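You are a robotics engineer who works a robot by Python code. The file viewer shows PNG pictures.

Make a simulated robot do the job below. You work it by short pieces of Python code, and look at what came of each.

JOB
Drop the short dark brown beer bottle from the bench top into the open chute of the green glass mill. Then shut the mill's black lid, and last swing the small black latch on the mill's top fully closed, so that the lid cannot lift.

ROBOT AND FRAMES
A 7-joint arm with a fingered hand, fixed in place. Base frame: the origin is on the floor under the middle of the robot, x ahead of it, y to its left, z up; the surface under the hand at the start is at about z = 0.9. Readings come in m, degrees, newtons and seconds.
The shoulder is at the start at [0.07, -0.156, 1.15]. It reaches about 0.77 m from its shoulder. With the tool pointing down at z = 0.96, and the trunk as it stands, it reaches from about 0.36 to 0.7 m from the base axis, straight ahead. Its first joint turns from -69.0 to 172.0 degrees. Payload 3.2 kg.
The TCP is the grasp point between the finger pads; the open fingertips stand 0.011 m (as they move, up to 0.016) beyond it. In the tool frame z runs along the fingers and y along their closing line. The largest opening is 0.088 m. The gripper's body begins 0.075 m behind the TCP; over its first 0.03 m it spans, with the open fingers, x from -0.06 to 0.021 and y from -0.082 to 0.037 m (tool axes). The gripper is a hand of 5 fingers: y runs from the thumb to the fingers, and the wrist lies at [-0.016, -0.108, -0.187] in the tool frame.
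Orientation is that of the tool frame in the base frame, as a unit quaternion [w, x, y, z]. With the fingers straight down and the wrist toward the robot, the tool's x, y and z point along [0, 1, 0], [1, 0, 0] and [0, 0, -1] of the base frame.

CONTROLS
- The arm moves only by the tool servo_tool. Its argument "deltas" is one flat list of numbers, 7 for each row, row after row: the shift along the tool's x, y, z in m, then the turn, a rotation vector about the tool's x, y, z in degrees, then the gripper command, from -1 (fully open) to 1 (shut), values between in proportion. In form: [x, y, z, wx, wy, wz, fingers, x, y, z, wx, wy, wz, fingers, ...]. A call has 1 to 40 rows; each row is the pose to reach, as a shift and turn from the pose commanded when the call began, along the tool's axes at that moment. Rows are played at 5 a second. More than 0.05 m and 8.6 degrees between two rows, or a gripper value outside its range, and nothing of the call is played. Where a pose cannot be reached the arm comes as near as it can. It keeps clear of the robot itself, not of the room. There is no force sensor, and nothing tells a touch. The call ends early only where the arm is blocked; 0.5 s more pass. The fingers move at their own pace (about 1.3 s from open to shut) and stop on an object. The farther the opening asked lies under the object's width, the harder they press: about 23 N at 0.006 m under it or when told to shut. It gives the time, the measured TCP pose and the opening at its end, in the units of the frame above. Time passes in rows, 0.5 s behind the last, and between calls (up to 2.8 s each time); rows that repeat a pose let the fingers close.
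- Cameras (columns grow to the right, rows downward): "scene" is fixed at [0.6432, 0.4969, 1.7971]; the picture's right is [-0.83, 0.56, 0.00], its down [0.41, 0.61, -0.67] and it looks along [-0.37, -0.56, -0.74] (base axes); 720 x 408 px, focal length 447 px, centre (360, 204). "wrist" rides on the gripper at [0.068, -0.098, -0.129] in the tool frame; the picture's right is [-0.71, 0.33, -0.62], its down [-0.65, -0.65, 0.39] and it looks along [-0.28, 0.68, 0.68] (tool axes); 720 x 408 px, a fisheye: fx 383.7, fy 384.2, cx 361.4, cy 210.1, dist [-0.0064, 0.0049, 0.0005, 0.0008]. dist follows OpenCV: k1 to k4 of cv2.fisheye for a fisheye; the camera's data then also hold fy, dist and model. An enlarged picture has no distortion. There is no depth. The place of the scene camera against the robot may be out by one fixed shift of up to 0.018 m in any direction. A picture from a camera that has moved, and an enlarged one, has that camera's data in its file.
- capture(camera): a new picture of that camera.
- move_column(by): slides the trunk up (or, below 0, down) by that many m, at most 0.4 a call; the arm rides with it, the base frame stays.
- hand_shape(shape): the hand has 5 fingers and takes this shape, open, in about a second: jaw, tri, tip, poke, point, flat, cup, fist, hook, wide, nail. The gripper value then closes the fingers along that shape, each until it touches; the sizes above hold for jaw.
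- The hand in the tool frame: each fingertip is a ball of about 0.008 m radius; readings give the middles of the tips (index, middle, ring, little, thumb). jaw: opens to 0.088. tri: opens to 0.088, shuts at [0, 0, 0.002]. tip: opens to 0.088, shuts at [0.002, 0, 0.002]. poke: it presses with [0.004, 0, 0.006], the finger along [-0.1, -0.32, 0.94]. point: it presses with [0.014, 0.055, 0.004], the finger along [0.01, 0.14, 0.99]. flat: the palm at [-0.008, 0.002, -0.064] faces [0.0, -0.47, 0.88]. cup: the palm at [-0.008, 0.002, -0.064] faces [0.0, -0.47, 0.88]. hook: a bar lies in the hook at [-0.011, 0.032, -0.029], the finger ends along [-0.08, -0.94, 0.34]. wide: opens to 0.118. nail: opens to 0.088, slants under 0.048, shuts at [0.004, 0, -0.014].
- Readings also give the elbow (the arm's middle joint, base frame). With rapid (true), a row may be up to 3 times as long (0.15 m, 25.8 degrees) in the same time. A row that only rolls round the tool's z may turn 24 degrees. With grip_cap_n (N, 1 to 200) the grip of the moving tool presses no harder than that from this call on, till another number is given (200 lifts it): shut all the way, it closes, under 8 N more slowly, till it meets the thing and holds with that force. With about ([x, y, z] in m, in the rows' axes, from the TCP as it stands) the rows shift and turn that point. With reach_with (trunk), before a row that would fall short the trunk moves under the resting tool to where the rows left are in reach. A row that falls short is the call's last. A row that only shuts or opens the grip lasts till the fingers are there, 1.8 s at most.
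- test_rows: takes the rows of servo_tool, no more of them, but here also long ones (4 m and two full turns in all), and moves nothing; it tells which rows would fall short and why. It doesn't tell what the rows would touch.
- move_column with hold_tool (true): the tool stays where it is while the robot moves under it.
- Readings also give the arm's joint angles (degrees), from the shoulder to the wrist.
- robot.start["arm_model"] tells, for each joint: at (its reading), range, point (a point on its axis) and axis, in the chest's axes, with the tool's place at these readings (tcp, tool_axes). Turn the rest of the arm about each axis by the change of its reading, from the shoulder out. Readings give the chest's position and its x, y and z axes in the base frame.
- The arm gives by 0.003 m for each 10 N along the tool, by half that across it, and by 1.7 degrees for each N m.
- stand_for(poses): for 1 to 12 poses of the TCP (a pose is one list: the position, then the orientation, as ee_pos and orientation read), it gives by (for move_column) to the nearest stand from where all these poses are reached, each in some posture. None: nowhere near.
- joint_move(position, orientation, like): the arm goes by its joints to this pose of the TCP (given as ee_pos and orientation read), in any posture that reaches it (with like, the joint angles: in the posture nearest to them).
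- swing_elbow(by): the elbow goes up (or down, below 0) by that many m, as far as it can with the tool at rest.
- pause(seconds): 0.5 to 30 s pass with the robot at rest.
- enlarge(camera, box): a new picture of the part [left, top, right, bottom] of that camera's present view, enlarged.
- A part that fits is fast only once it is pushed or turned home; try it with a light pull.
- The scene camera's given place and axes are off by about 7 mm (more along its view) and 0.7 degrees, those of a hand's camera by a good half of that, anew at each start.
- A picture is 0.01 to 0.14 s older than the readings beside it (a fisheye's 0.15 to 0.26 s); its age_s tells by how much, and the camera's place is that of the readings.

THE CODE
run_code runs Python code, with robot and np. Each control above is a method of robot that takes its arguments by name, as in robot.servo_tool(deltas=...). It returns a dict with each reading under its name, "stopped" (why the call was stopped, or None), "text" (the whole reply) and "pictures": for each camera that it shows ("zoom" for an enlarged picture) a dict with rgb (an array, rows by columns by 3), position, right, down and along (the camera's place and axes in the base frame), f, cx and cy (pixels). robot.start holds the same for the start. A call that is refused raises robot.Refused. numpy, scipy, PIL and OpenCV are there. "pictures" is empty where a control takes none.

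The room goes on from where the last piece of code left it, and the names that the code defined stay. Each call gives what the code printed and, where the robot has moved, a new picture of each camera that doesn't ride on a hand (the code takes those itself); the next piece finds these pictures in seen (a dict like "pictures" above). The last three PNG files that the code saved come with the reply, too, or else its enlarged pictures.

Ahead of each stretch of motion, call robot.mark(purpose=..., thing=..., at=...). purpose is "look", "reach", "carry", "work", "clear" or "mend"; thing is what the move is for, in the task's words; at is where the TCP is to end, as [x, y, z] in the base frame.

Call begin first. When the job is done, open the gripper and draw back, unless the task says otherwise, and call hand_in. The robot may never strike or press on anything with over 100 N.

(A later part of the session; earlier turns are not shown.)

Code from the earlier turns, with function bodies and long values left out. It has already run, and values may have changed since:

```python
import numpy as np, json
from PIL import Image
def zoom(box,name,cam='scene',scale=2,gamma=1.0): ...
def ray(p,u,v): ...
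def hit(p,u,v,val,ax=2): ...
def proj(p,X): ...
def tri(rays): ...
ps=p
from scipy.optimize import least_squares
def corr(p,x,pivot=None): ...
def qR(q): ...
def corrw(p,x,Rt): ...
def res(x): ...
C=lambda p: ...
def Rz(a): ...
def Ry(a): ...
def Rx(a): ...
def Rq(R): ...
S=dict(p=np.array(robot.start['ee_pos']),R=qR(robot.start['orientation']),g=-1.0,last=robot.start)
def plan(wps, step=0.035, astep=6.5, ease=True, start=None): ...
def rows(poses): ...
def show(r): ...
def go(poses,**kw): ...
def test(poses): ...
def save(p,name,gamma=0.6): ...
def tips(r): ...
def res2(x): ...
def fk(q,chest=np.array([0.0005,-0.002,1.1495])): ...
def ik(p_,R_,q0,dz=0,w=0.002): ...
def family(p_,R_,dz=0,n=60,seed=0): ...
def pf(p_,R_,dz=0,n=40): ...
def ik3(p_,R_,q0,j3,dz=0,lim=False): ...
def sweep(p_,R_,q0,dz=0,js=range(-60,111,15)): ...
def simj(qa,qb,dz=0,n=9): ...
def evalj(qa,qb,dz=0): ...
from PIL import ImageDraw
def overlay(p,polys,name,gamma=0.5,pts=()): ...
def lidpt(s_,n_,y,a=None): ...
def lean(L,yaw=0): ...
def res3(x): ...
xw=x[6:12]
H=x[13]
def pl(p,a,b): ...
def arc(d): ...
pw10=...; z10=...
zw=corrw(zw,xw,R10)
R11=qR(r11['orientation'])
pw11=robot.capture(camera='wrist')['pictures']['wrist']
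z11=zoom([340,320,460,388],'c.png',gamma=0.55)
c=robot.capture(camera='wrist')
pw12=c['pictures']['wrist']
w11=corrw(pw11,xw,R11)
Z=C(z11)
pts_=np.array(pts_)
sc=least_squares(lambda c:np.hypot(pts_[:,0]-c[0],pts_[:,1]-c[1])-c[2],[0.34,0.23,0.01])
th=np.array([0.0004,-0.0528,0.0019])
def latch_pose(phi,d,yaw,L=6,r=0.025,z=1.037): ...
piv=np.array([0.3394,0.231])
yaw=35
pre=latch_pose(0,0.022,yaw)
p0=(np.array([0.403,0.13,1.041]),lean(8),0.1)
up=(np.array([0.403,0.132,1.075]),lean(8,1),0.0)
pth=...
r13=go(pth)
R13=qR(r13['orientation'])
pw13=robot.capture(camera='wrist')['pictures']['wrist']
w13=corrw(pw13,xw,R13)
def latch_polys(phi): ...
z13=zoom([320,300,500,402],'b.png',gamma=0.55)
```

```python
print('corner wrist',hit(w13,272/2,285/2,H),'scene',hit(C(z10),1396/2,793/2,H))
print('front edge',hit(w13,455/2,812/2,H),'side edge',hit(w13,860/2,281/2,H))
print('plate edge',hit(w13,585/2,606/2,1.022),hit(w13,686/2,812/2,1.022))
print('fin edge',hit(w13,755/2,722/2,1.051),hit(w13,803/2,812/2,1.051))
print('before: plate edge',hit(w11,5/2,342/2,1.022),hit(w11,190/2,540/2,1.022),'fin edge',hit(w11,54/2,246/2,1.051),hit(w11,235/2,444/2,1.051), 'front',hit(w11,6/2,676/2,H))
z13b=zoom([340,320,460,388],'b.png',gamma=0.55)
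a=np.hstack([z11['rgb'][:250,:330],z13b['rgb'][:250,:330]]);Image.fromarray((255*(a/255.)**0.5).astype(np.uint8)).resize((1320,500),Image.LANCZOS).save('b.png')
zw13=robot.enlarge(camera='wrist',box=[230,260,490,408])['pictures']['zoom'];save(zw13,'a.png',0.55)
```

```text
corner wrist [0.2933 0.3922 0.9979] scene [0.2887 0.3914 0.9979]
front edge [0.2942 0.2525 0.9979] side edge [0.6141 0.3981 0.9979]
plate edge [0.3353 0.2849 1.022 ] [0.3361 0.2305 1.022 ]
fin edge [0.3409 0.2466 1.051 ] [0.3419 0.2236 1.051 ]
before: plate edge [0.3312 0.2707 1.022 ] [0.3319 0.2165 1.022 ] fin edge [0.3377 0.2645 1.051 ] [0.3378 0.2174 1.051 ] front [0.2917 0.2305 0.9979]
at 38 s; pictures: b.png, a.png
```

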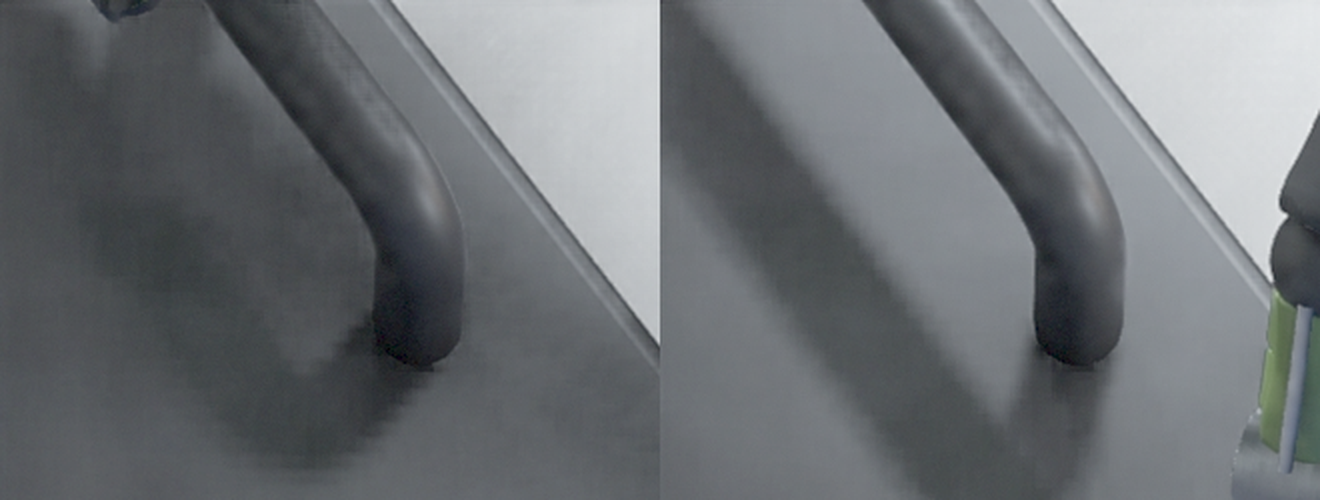

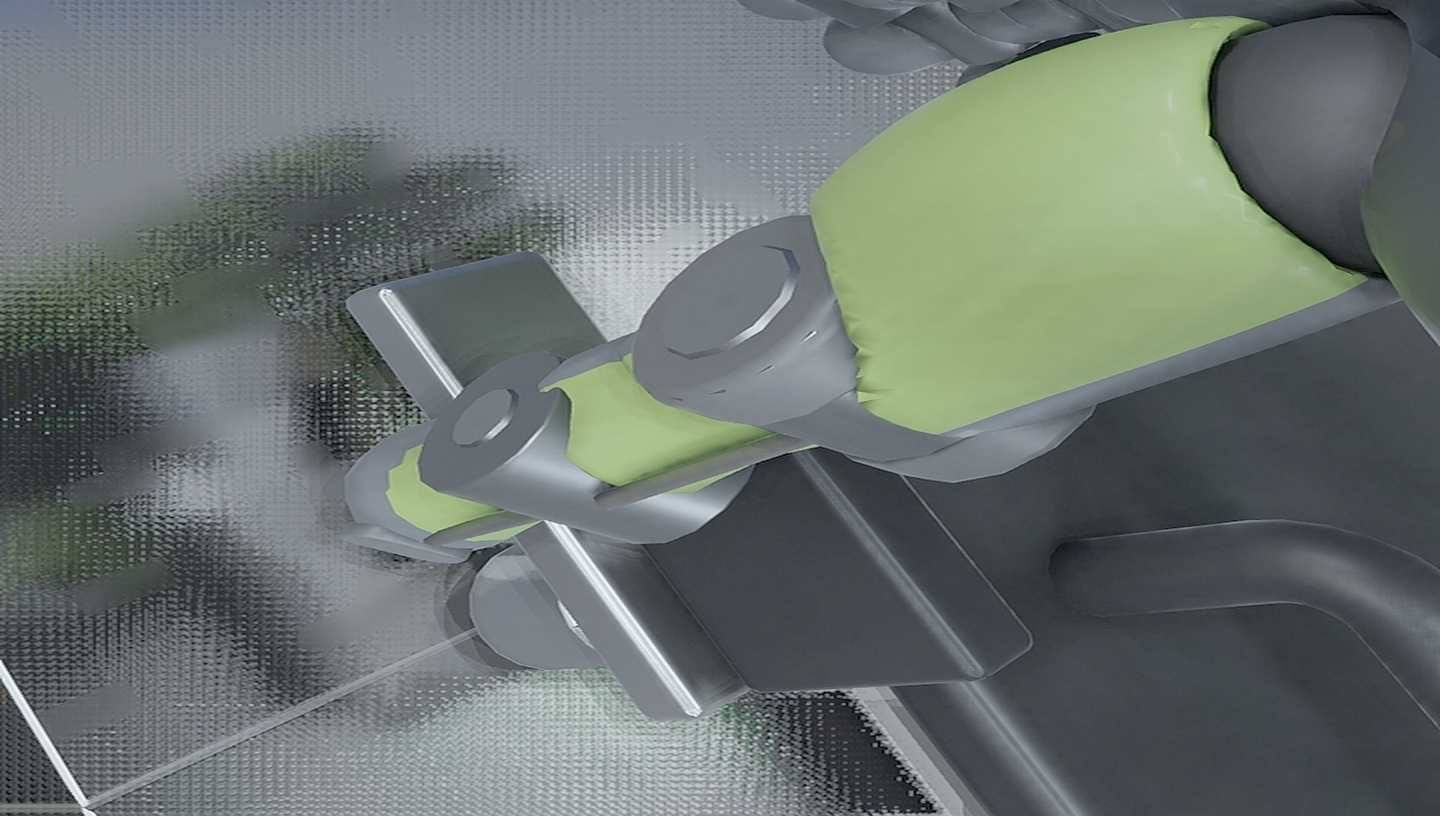

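```python
print(zw13['rgb'].shape,{k:v for k,v in zw13.items() if k!='rgb'})
hh,ww=zw13['rgb'].shape[:2]
Zw=corrw(zw13,xw,R13)
obs=[((386,290),(0.3292,0.2851,1.0222)),((533,252),(0.3486,0.2855,1.0222)),((697,714),(0.3297,0.2168,1.0222)),((980,676),(0.3354,0.2168,1.0512)),((1031,642),(0.3438,0.2168,1.0515)),((86,805),(0.2892,0.2306,H))]
def rr(t):
    r=[]
    for (u,v),X in obs: r+=list(proj(Zw,np.array(X)+t)-[u*ww/1440,v*hh/816])
    r+=list((proj(w13,np.array([0.2887,0.3914,H])+t)-[136,142.5])*2)
    return np.array(r)
s_=least_squares(rr,np.zeros(3));print(s_.x,s_.fun)
print(proj(Zw,tips(r13)[4])*[1440/ww,816/hh])
```

```text
(720, 720, 3) {'position': array([0.2312, 0.2798, 1.1611]), 'right': array([ 0.6219, -0.4289,  0.6552]), 'down': array([-0.1287, -0.8813, -0.4547]), 'along': array([ 0.7725,  0.1984, -0.6033]), 'f': 922.5, 'cx': 364.2, 'cy': 25.8, 'age_s': 0.173}
[ 0.0046 -0.0002  0.0012] [-1.8784  0.1847 -2.204   1.8923 -1.1703 -0.3847  0.7033 -1.1433  3.1746
 -1.9713 -0.2293  1.4987  1.8762  0.5551]
[428.4169 478.9809]
at 38 s; pictures: none, as the robot has not moved
```

```python
piv=np.array([0.3446,0.2295])
phis=[0,6,17,30,43,56,68,78,85,90]
pth=[latch_pose(0,0.019,yaw,r=0.025,z=1.0395)]+[latch_pose(f,0.014,yaw,r=0.024,z=1.0405) for f in phis[1:]]
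robot.mark(purpose='work',thing='small black latch',at=[float(a) for a in pth[-1][0]])
r14=go(pth);print(r14['fingertips'],tips(r14)[4])
R14=qR(r14['orientation'])
pw14=robot.capture(camera='wrist')['pictures']['wrist'];w14=corrw(pw14,xw,R14)
def overlay2(p,polys,name,gamma=0.55,pts=()):
    h_,w_=p['rgb'].shape[:2];k=1.5
    im=Image.fromarray((255*(p['rgb']/255.)**gamma).astype(np.uint8)).resize((int(w_*k),int(h_*k)),Image.LANCZOS);d=ImageDraw.Draw(im)
    for P in polys: d.line([tuple(proj(p,X)*k) for X in P],fill=(255,0,0),width=1)
    for X in pts:
        u,v=proj(p,X)*k; d.ellipse([u-4,v-4,u+4,v+4],outline=(0,255,255))
    im.save(name)
zw14=corrw(robot.enlarge(camera='wrist',box=[230,260,490,408])['pictures']['zoom'],xw,R14)
piv=np.array([0.344,0.2308])
overlay2(zw14,latch_polys(90),'a.png',pts=tips(r14)[4:])
z14=zoom([320,300,500,402],'b.png',gamma=0.55)
```

```text
{'t': 40.8, 'ee_pos': [0.4123, 0.2761, 1.0481], 'orientation': [0.022, 0.464, 0.884, 0.047], 'finger_gap': 0.0862, 'joint angles': [130.3, -12.3, 63.2, 92.2, -96.0, -40.6, 81.8], 'elbow': [0.2608, -0.0786, 1.3532], 'chest position': [0.0007, 0.0011, 1.2113], 'stopped': None}
err [0.0006 0.0029 0.0002] [ 0.1907  0.1998 -0.3746]
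[[0.0094, 0.0494, -0.0012], [-0.0094, 0.0521, 0.0037], [-0.0281, 0.0521, -0.0019], [-0.0466, 0.0469, -0.0195], [-0.0017, -0.0476, 0.0027]] [0.3745 0.248  1.0405]
at 41 s; pictures: scene, a.png, b.png
```

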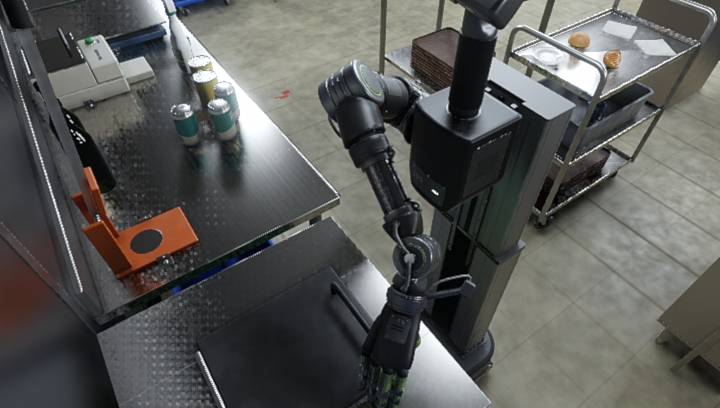

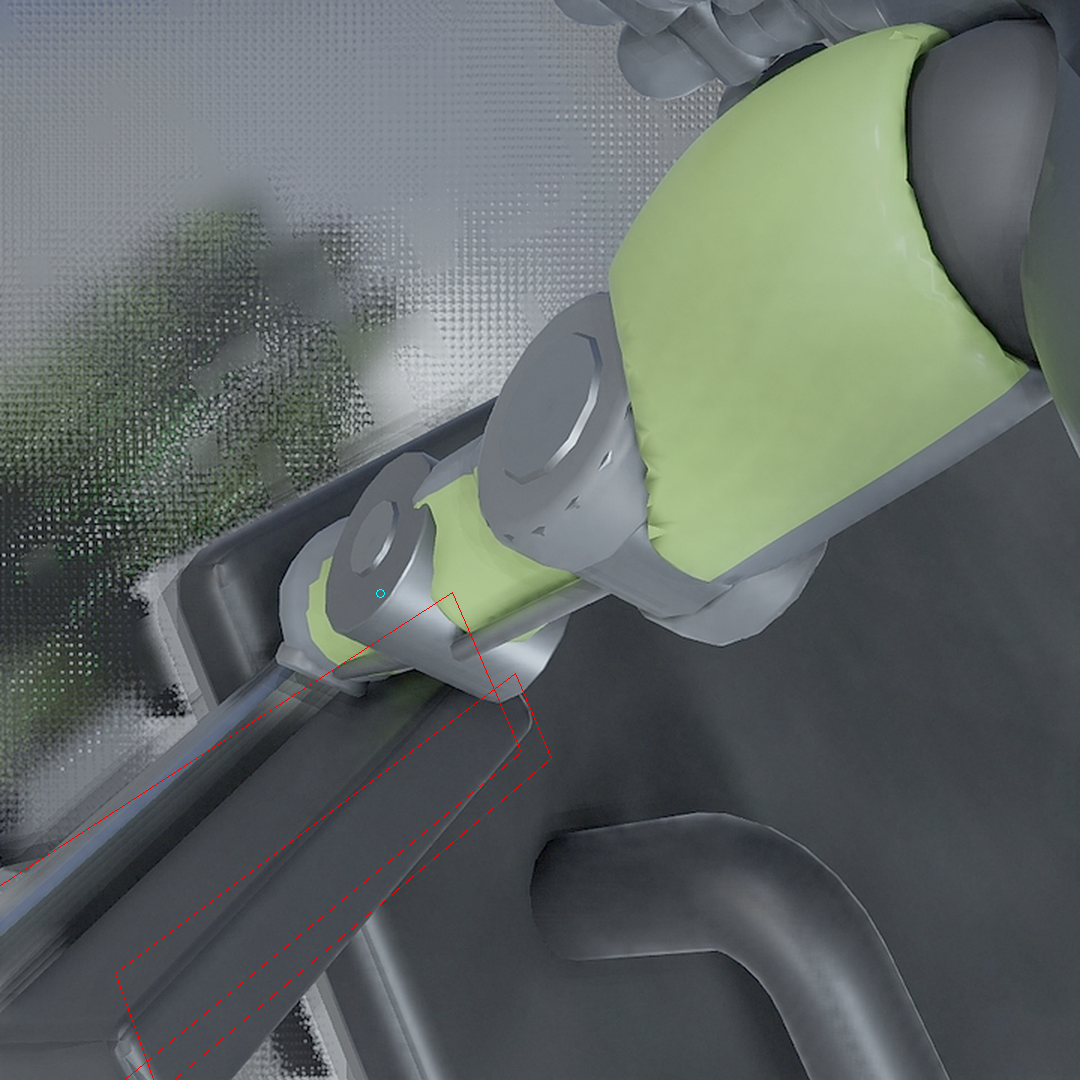

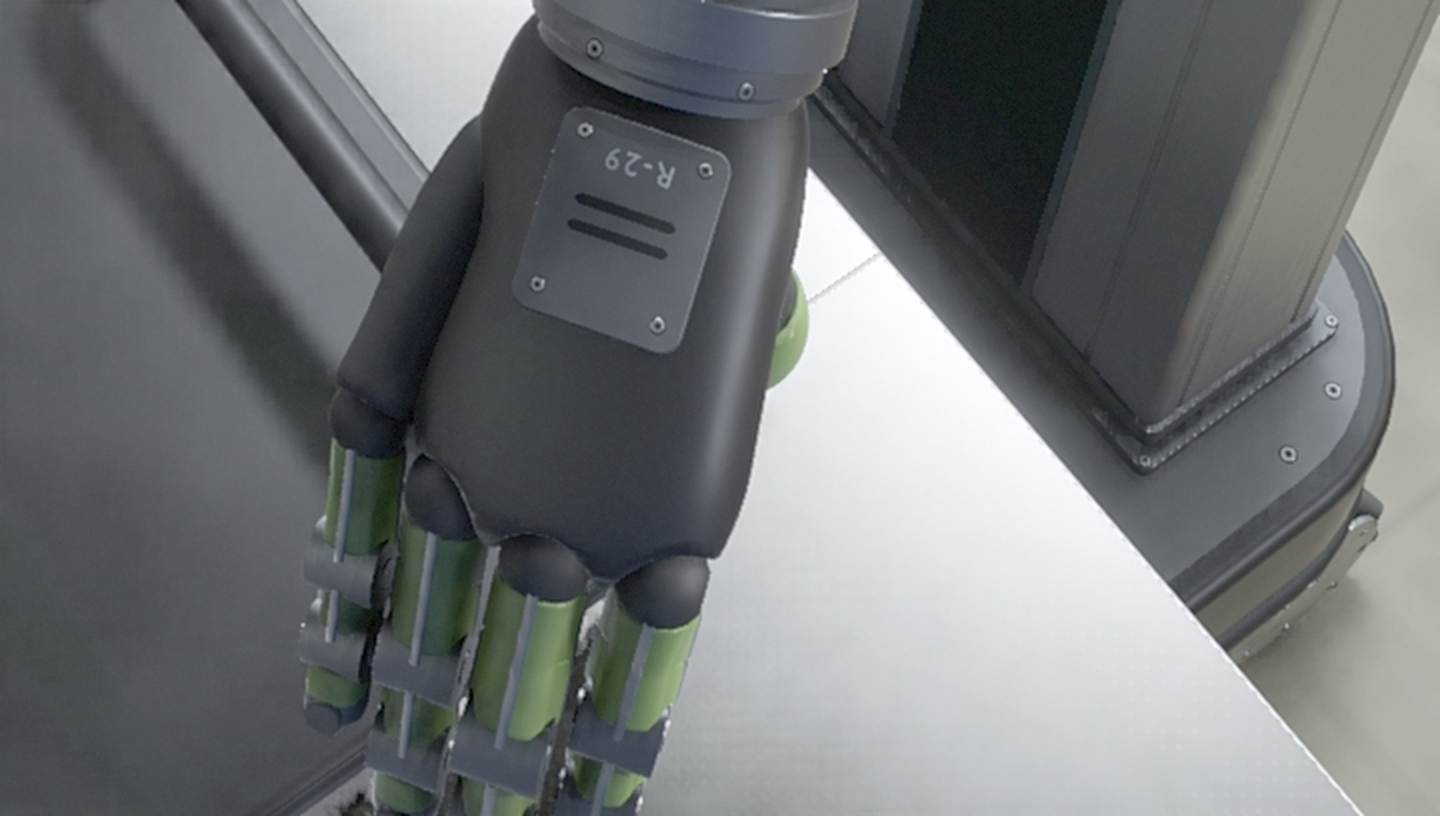

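```python
def ang(p,a,b,z,k=1.5):
    A_=hit(p,a[0]/k,a[1]/k,z);B_=hit(p,b[0]/k,b[1]/k,z);d=B_-A_
    return A_,B_,np.degrees(np.arctan2(d[0],d[1]))
print('fin far edge',ang(zw14,(250,1066),(527,731),1.052))
print('fin near edge',ang(zw14,(130,1020),(455,695),1.052))
print('plate edge',ang(zw14,(0,928),(278,677),1.023))
print('lid front',ang(zw14,(432,1078),(222,565),1.015))
print('lid side',ang(zw14,(205,548),(495,398),1.010))
print('leg',hit(zw14,570/1.5,895/1.5,1.016))
```

```text
fin far edge (array([0.3366, 0.2235, 1.052 ]), array([0.376 , 0.2302, 1.052 ]), np.float64(80.42062591003737))
fin near edge (array([0.3291, 0.232 , 1.052 ]), array([0.3694, 0.2373, 1.052 ]), np.float64(82.61194596702511))
plate edge (array([0.3338, 0.2381, 1.023 ]), array([0.3702, 0.244 , 1.023 ]), np.float64(80.8071413544555))
lid front (array([0.3745, 0.1968, 1.015 ]), array([0.3738, 0.2576, 1.015 ]), np.float64(-0.7003830960971958))
lid side (array([0.3756, 0.2602, 1.01  ]), array([0.4317, 0.2607, 1.01  ]), np.float64(89.4957370265059))
leg [0.402  0.2008 1.016 ]
at 41 s; pictures: none, as the robot has not moved
```

```python
Pa=S['p'].copy()
pth=[(Pa+[-0.002,-0.004,0],S['R'],-1.0),(Pa+[-0.003,-0.008,0],S['R'],-1.0)]
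robot.mark(purpose='work',thing='small black latch',at=[float(a) for a in pth[-1][0]])
r15=go(pth);print(r15['fingertips'],tips(r15)[4])
R15=qR(r15['orientation'])
zw15=corrw(robot.enlarge(camera='wrist',box=[230,260,490,408])['pictures']['zoom'],xw,R15)
piv=np.array([0.343,0.2295])
overlay2(zw15,latch_polys(90),'a.png',pts=tips(r15)[4:])
```

```text
{'t': 41.7, 'ee_pos': [0.4103, 0.2704, 1.0476], 'orientation': [0.023, 0.465, 0.884, 0.047], 'finger_gap': 0.0867, 'joint angles': [131.3, -11.0, 63.0, 94.6, -97.0, -40.1, 83.5], 'elbow': [0.2579, -0.0857, 1.3613], 'chest position': [0.0012, 0.0022, 1.2101], 'stopped': None}
err [ 0.0016  0.0052 -0.0003] [ 0.1405  0.1035 -0.4812]
[[0.0094, 0.0494, -0.0012], [-0.0094, 0.0521, 0.0037], [-0.0281, 0.0521, -0.0019], [-0.0466, 0.0469, -0.0195], [0.0018, -0.0482, 0.0036]] [0.3701 0.245  1.039 ]
at 42 s; pictures: scene, a.png
```

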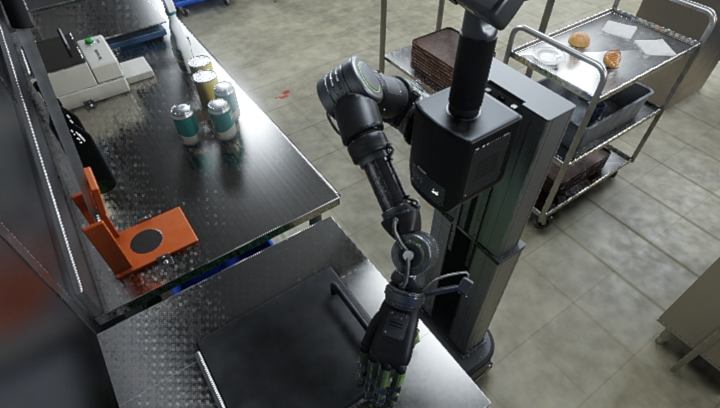

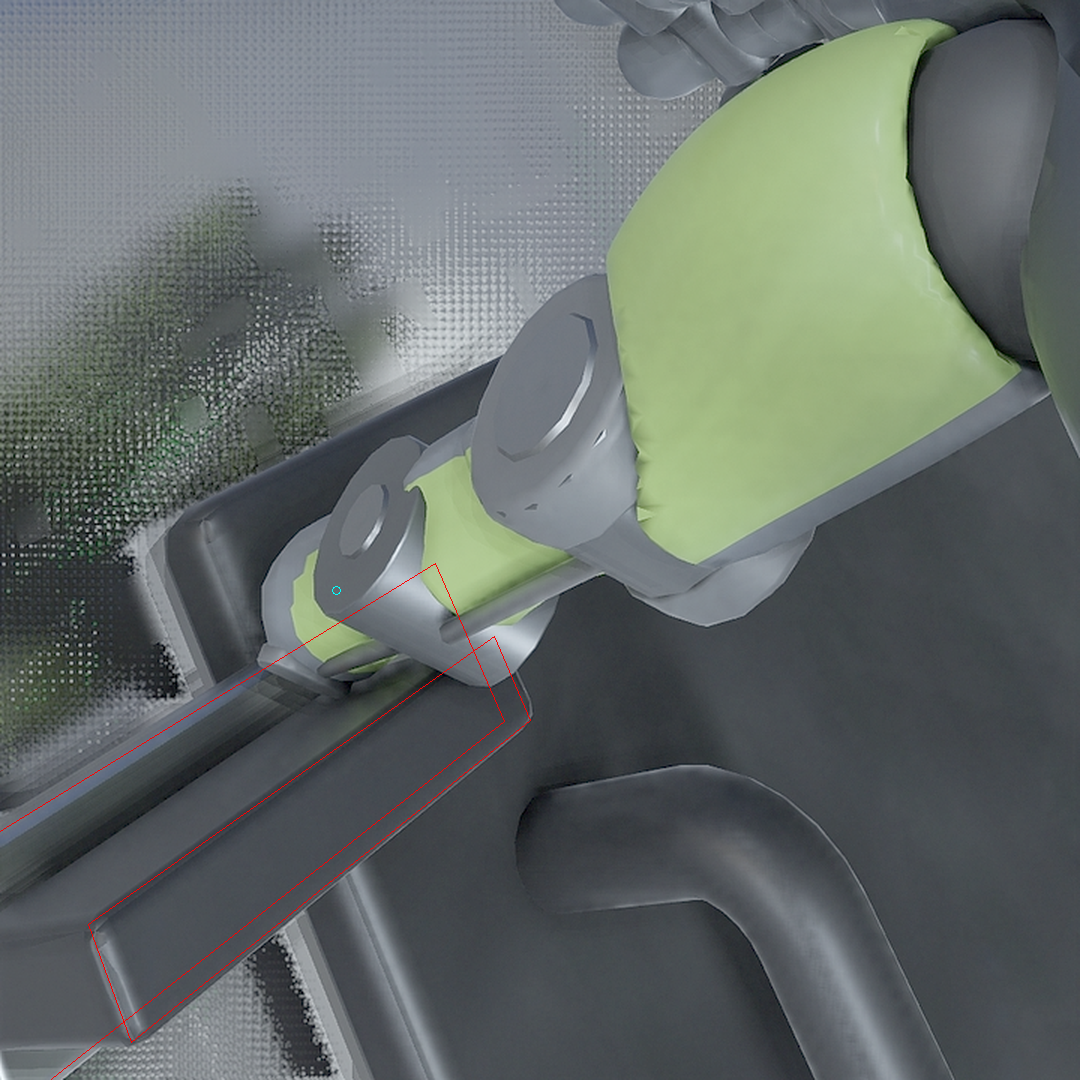

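```python
print('fin far edge',ang(zw15,(150,1034),(524,726),1.052))
print('plate edge',ang(zw15,(0,838),(260,672),1.023))
print('lid side',ang(zw15,(195,503),(498,358),1.010))
Pb=S['p'].copy()
End=np.array([0.40,0.10,1.19])
pth=[(Pb+[0,0.008,0.001],S['R'],-1.0),(Pb+[0,0.017,0.008],S['R'],-1.0)]
pth+=plan([(Pb+[0,0.018,0.055],S['R'],-1),([0.405,0.22,1.16],lean(8,28),-1),(End,lean(10,18),-1)],start=pth[-1],step=0.035)
t=robot.test_rows(deltas=rows(pth));print(len(pth),t['text'])
if 'every row' in t['text']:
    robot.mark(purpose='clear',thing='small black latch',at=[float(a) for a in End])
    r16=go(pth)
    z16=zoom([340,310,460,378],'a.png',gamma=0.55)
    z16b=zoom([170,220,500,408],'b.png',gamma=0.55)
    pw16=robot.capture(camera='wrist')['pictures']['wrist'];save(pw16,'c.png',0.55)
```

```text
fin far edge (array([0.3298, 0.2248, 1.052 ]), array([0.3754, 0.2251, 1.052 ]), np.float64(89.58026253186925))
plate edge (array([0.336 , 0.2395, 1.023 ]), array([0.3679, 0.24  , 1.023 ]), np.float64(89.19173267514427))
lid side (array([0.3764, 0.2602, 1.01  ]), array([0.4356, 0.2604, 1.01  ]), np.float64(89.77658575485113))
12 every row is in reach
fingertips at the last pose, as now bent (base frame): [[0.443, 0.124, 1.199], [0.452, 0.108, 1.195], [0.457, 0.09, 1.199], [0.455, 0.07, 1.217], [0.355, 0.088, 1.177]]
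{'t': 44.8, 'ee_pos': [0.401, 0.1017, 1.189], 'orientation': [0.05, 0.586, 0.806, 0.07], 'finger_gap': 0.0868, 'joint angles': [151.7, 26.4, 68.4, 122.0, -85.1, -57.5, 79.7], 'elbow': [0.188, -0.2411, 1.4117], 'chest position': [0.0003, -0.0009, 1.2084], 'stopped': None}
err [ 0.001   0.0017 -0.001 ] [ 0.0375  0.1517 -0.0306]
at 45 s; pictures: scene, a.png, b.png, c.png
```

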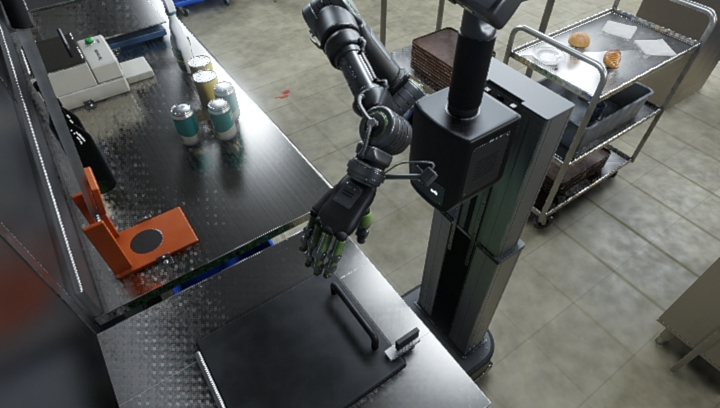

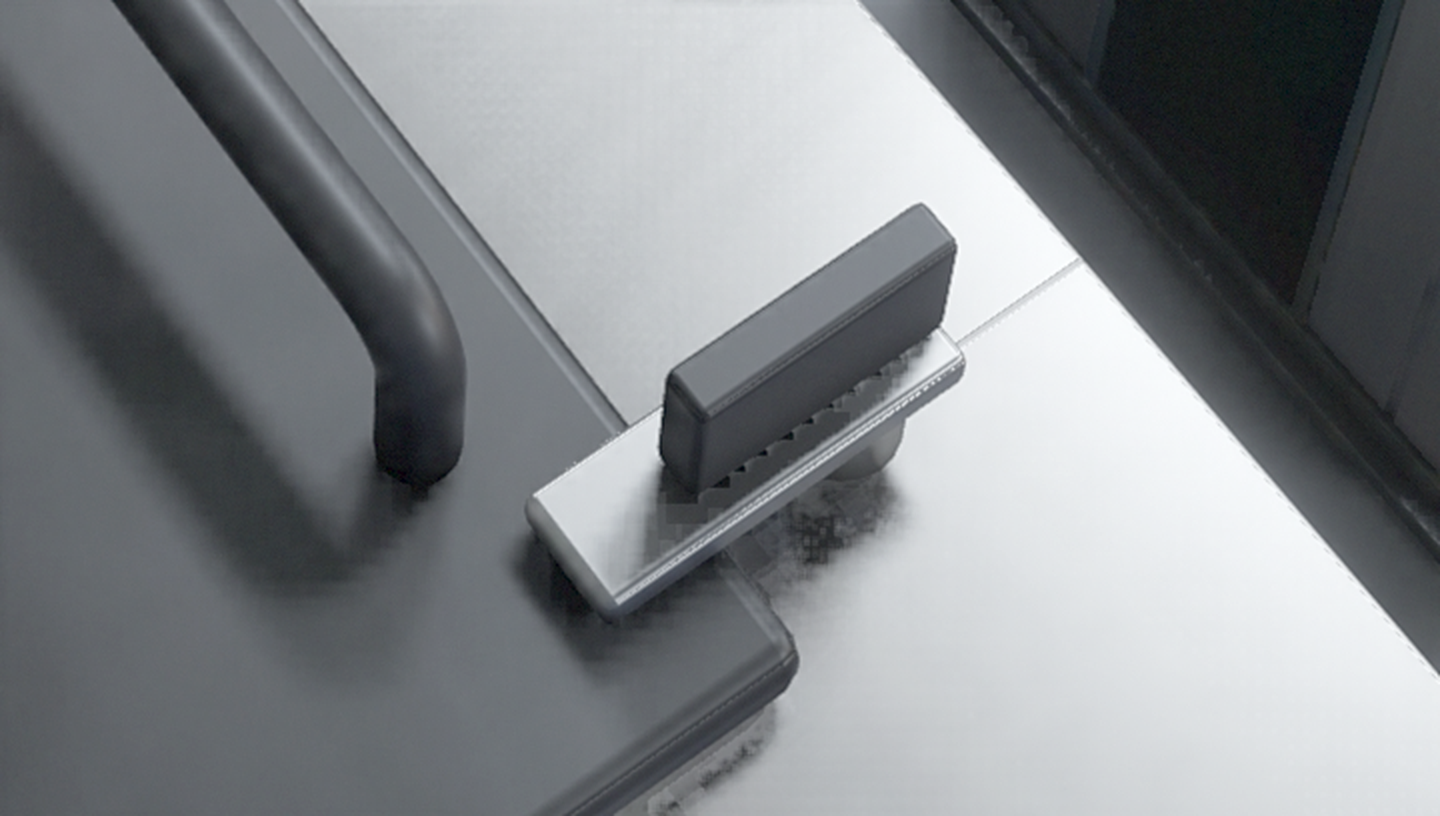

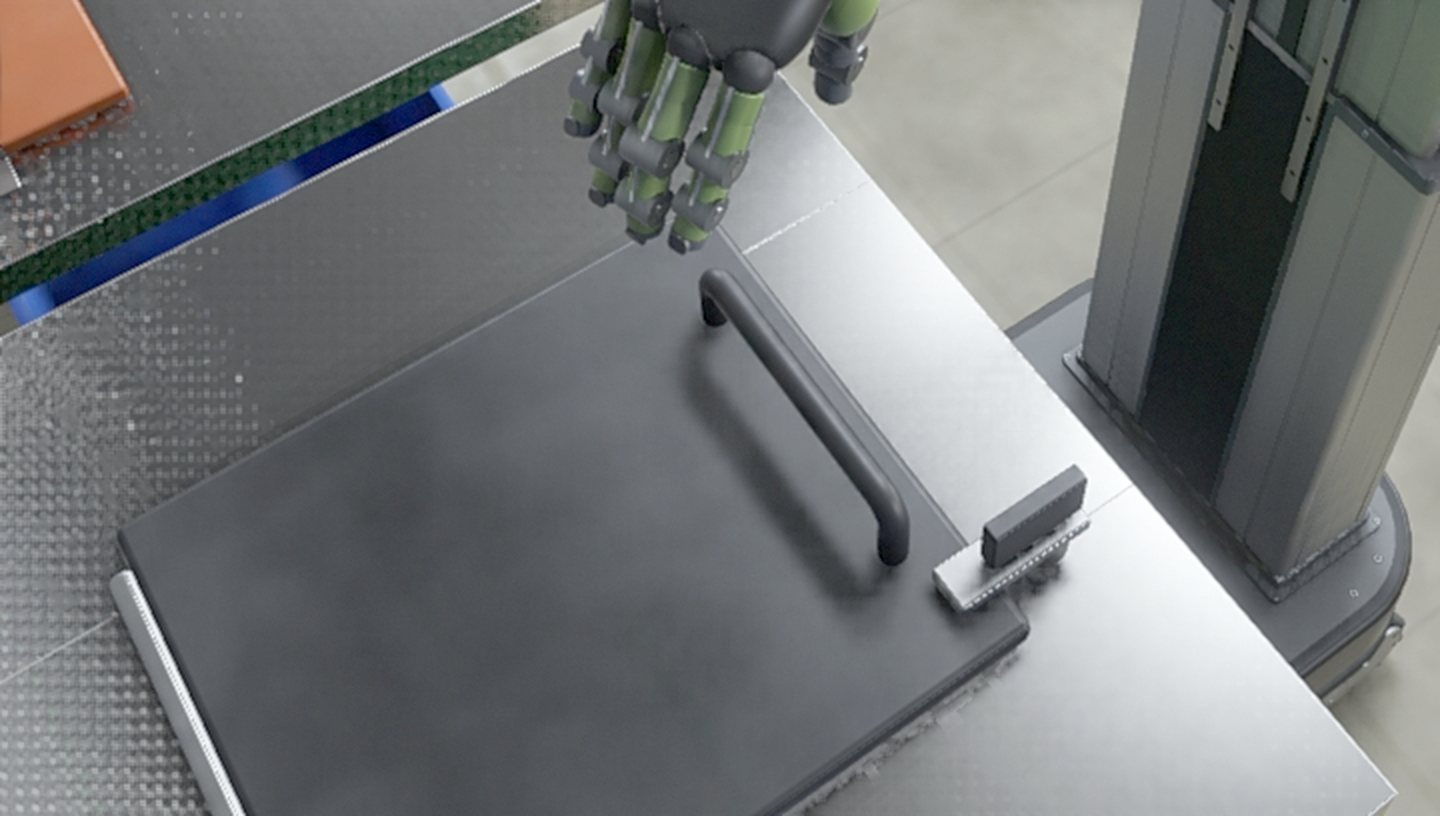

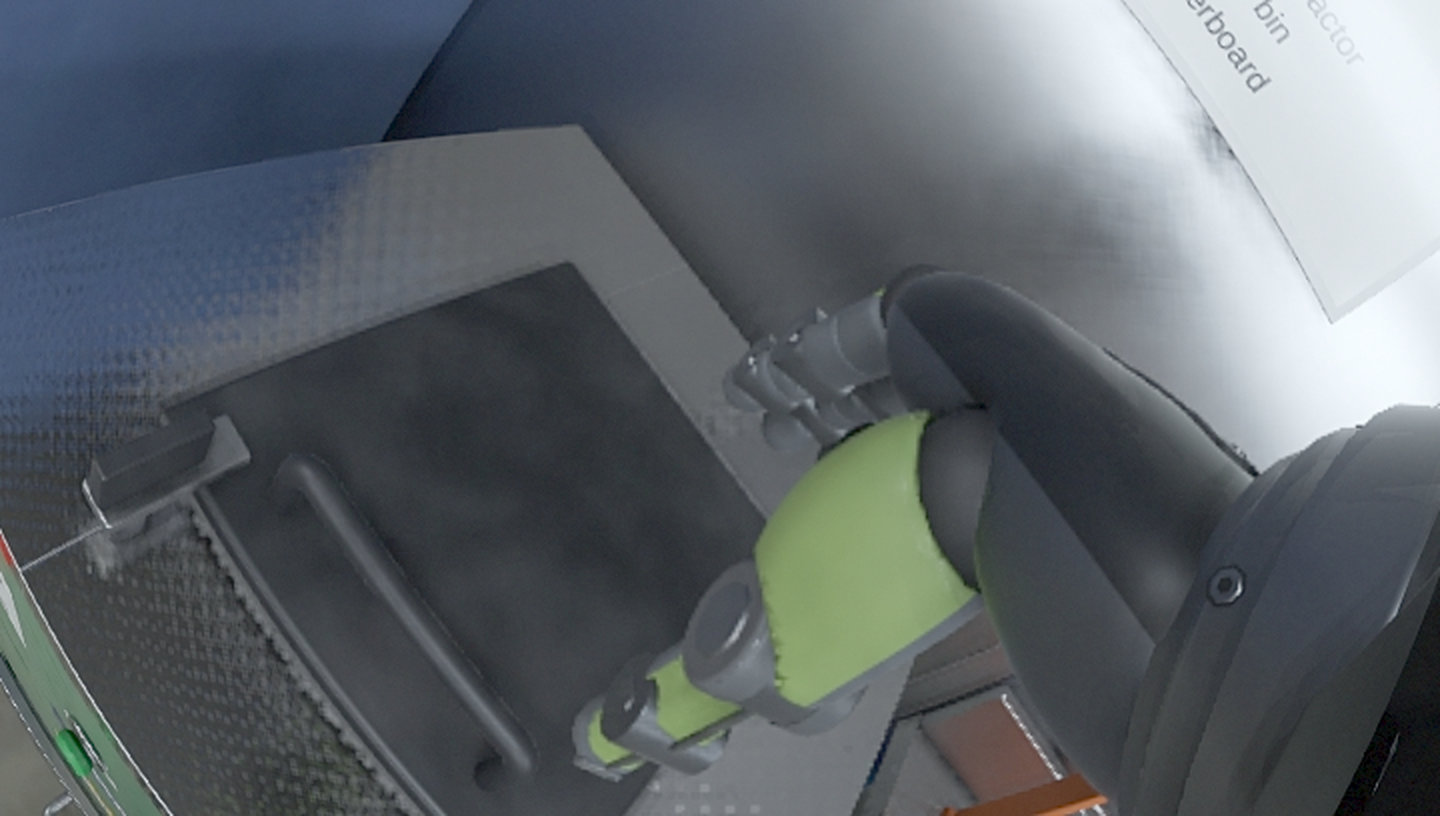

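```python
print('plate',ang(C(z16),(962,358),(616,600),1.0225,k=2))
print('fin',ang(C(z16),(955,246),(708,414),1.0515,k=2))
print('open fin',ang(C(z11),(785,97),(996,345),1.0515,k=2))
now=robot.capture(camera='scene')['pictures']['scene']['rgb']
a=np.hstack([ps['rgb'][:300,:300],now[:300,:300]]);Image.fromarray((255*(a/255.)**0.6).astype(np.uint8)).resize((1500,750),Image.LANCZOS).save('a.png')
```

```text
plate (array([0.3251, 0.2404, 1.0225]), array([0.3923, 0.2408, 1.0225]), np.float64(89.65811350374237))
fin (array([0.3256, 0.235 , 1.0515]), array([0.3727, 0.235 , 1.0515]), np.float64(89.96805883629338))
open fin (array([0.3438, 0.2168, 1.0515]), array([0.3428, 0.2652, 1.0515]), np.float64(-1.2746568452721987))
at 45 s; pictures: a.png
```

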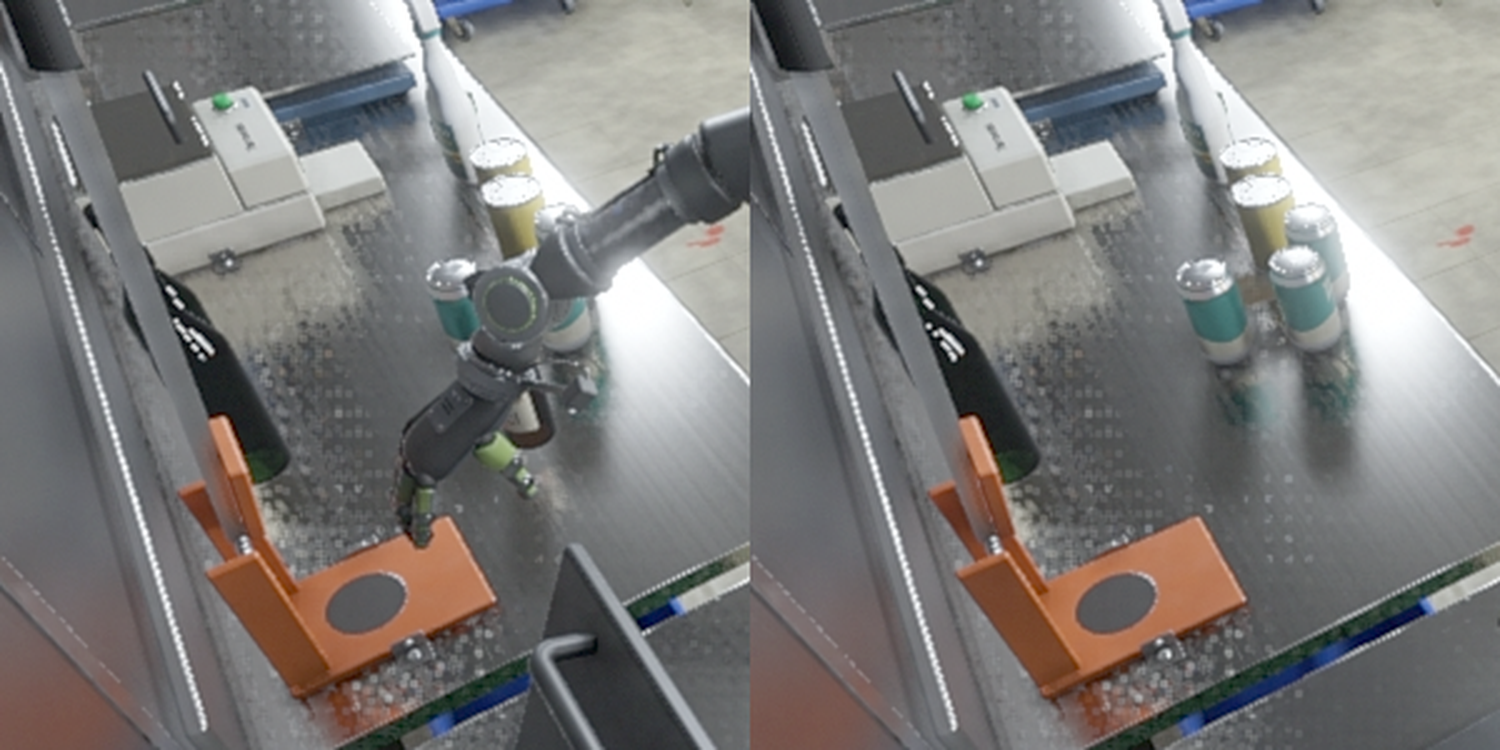

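Request:
hand_in()

```text
Handed in.
```

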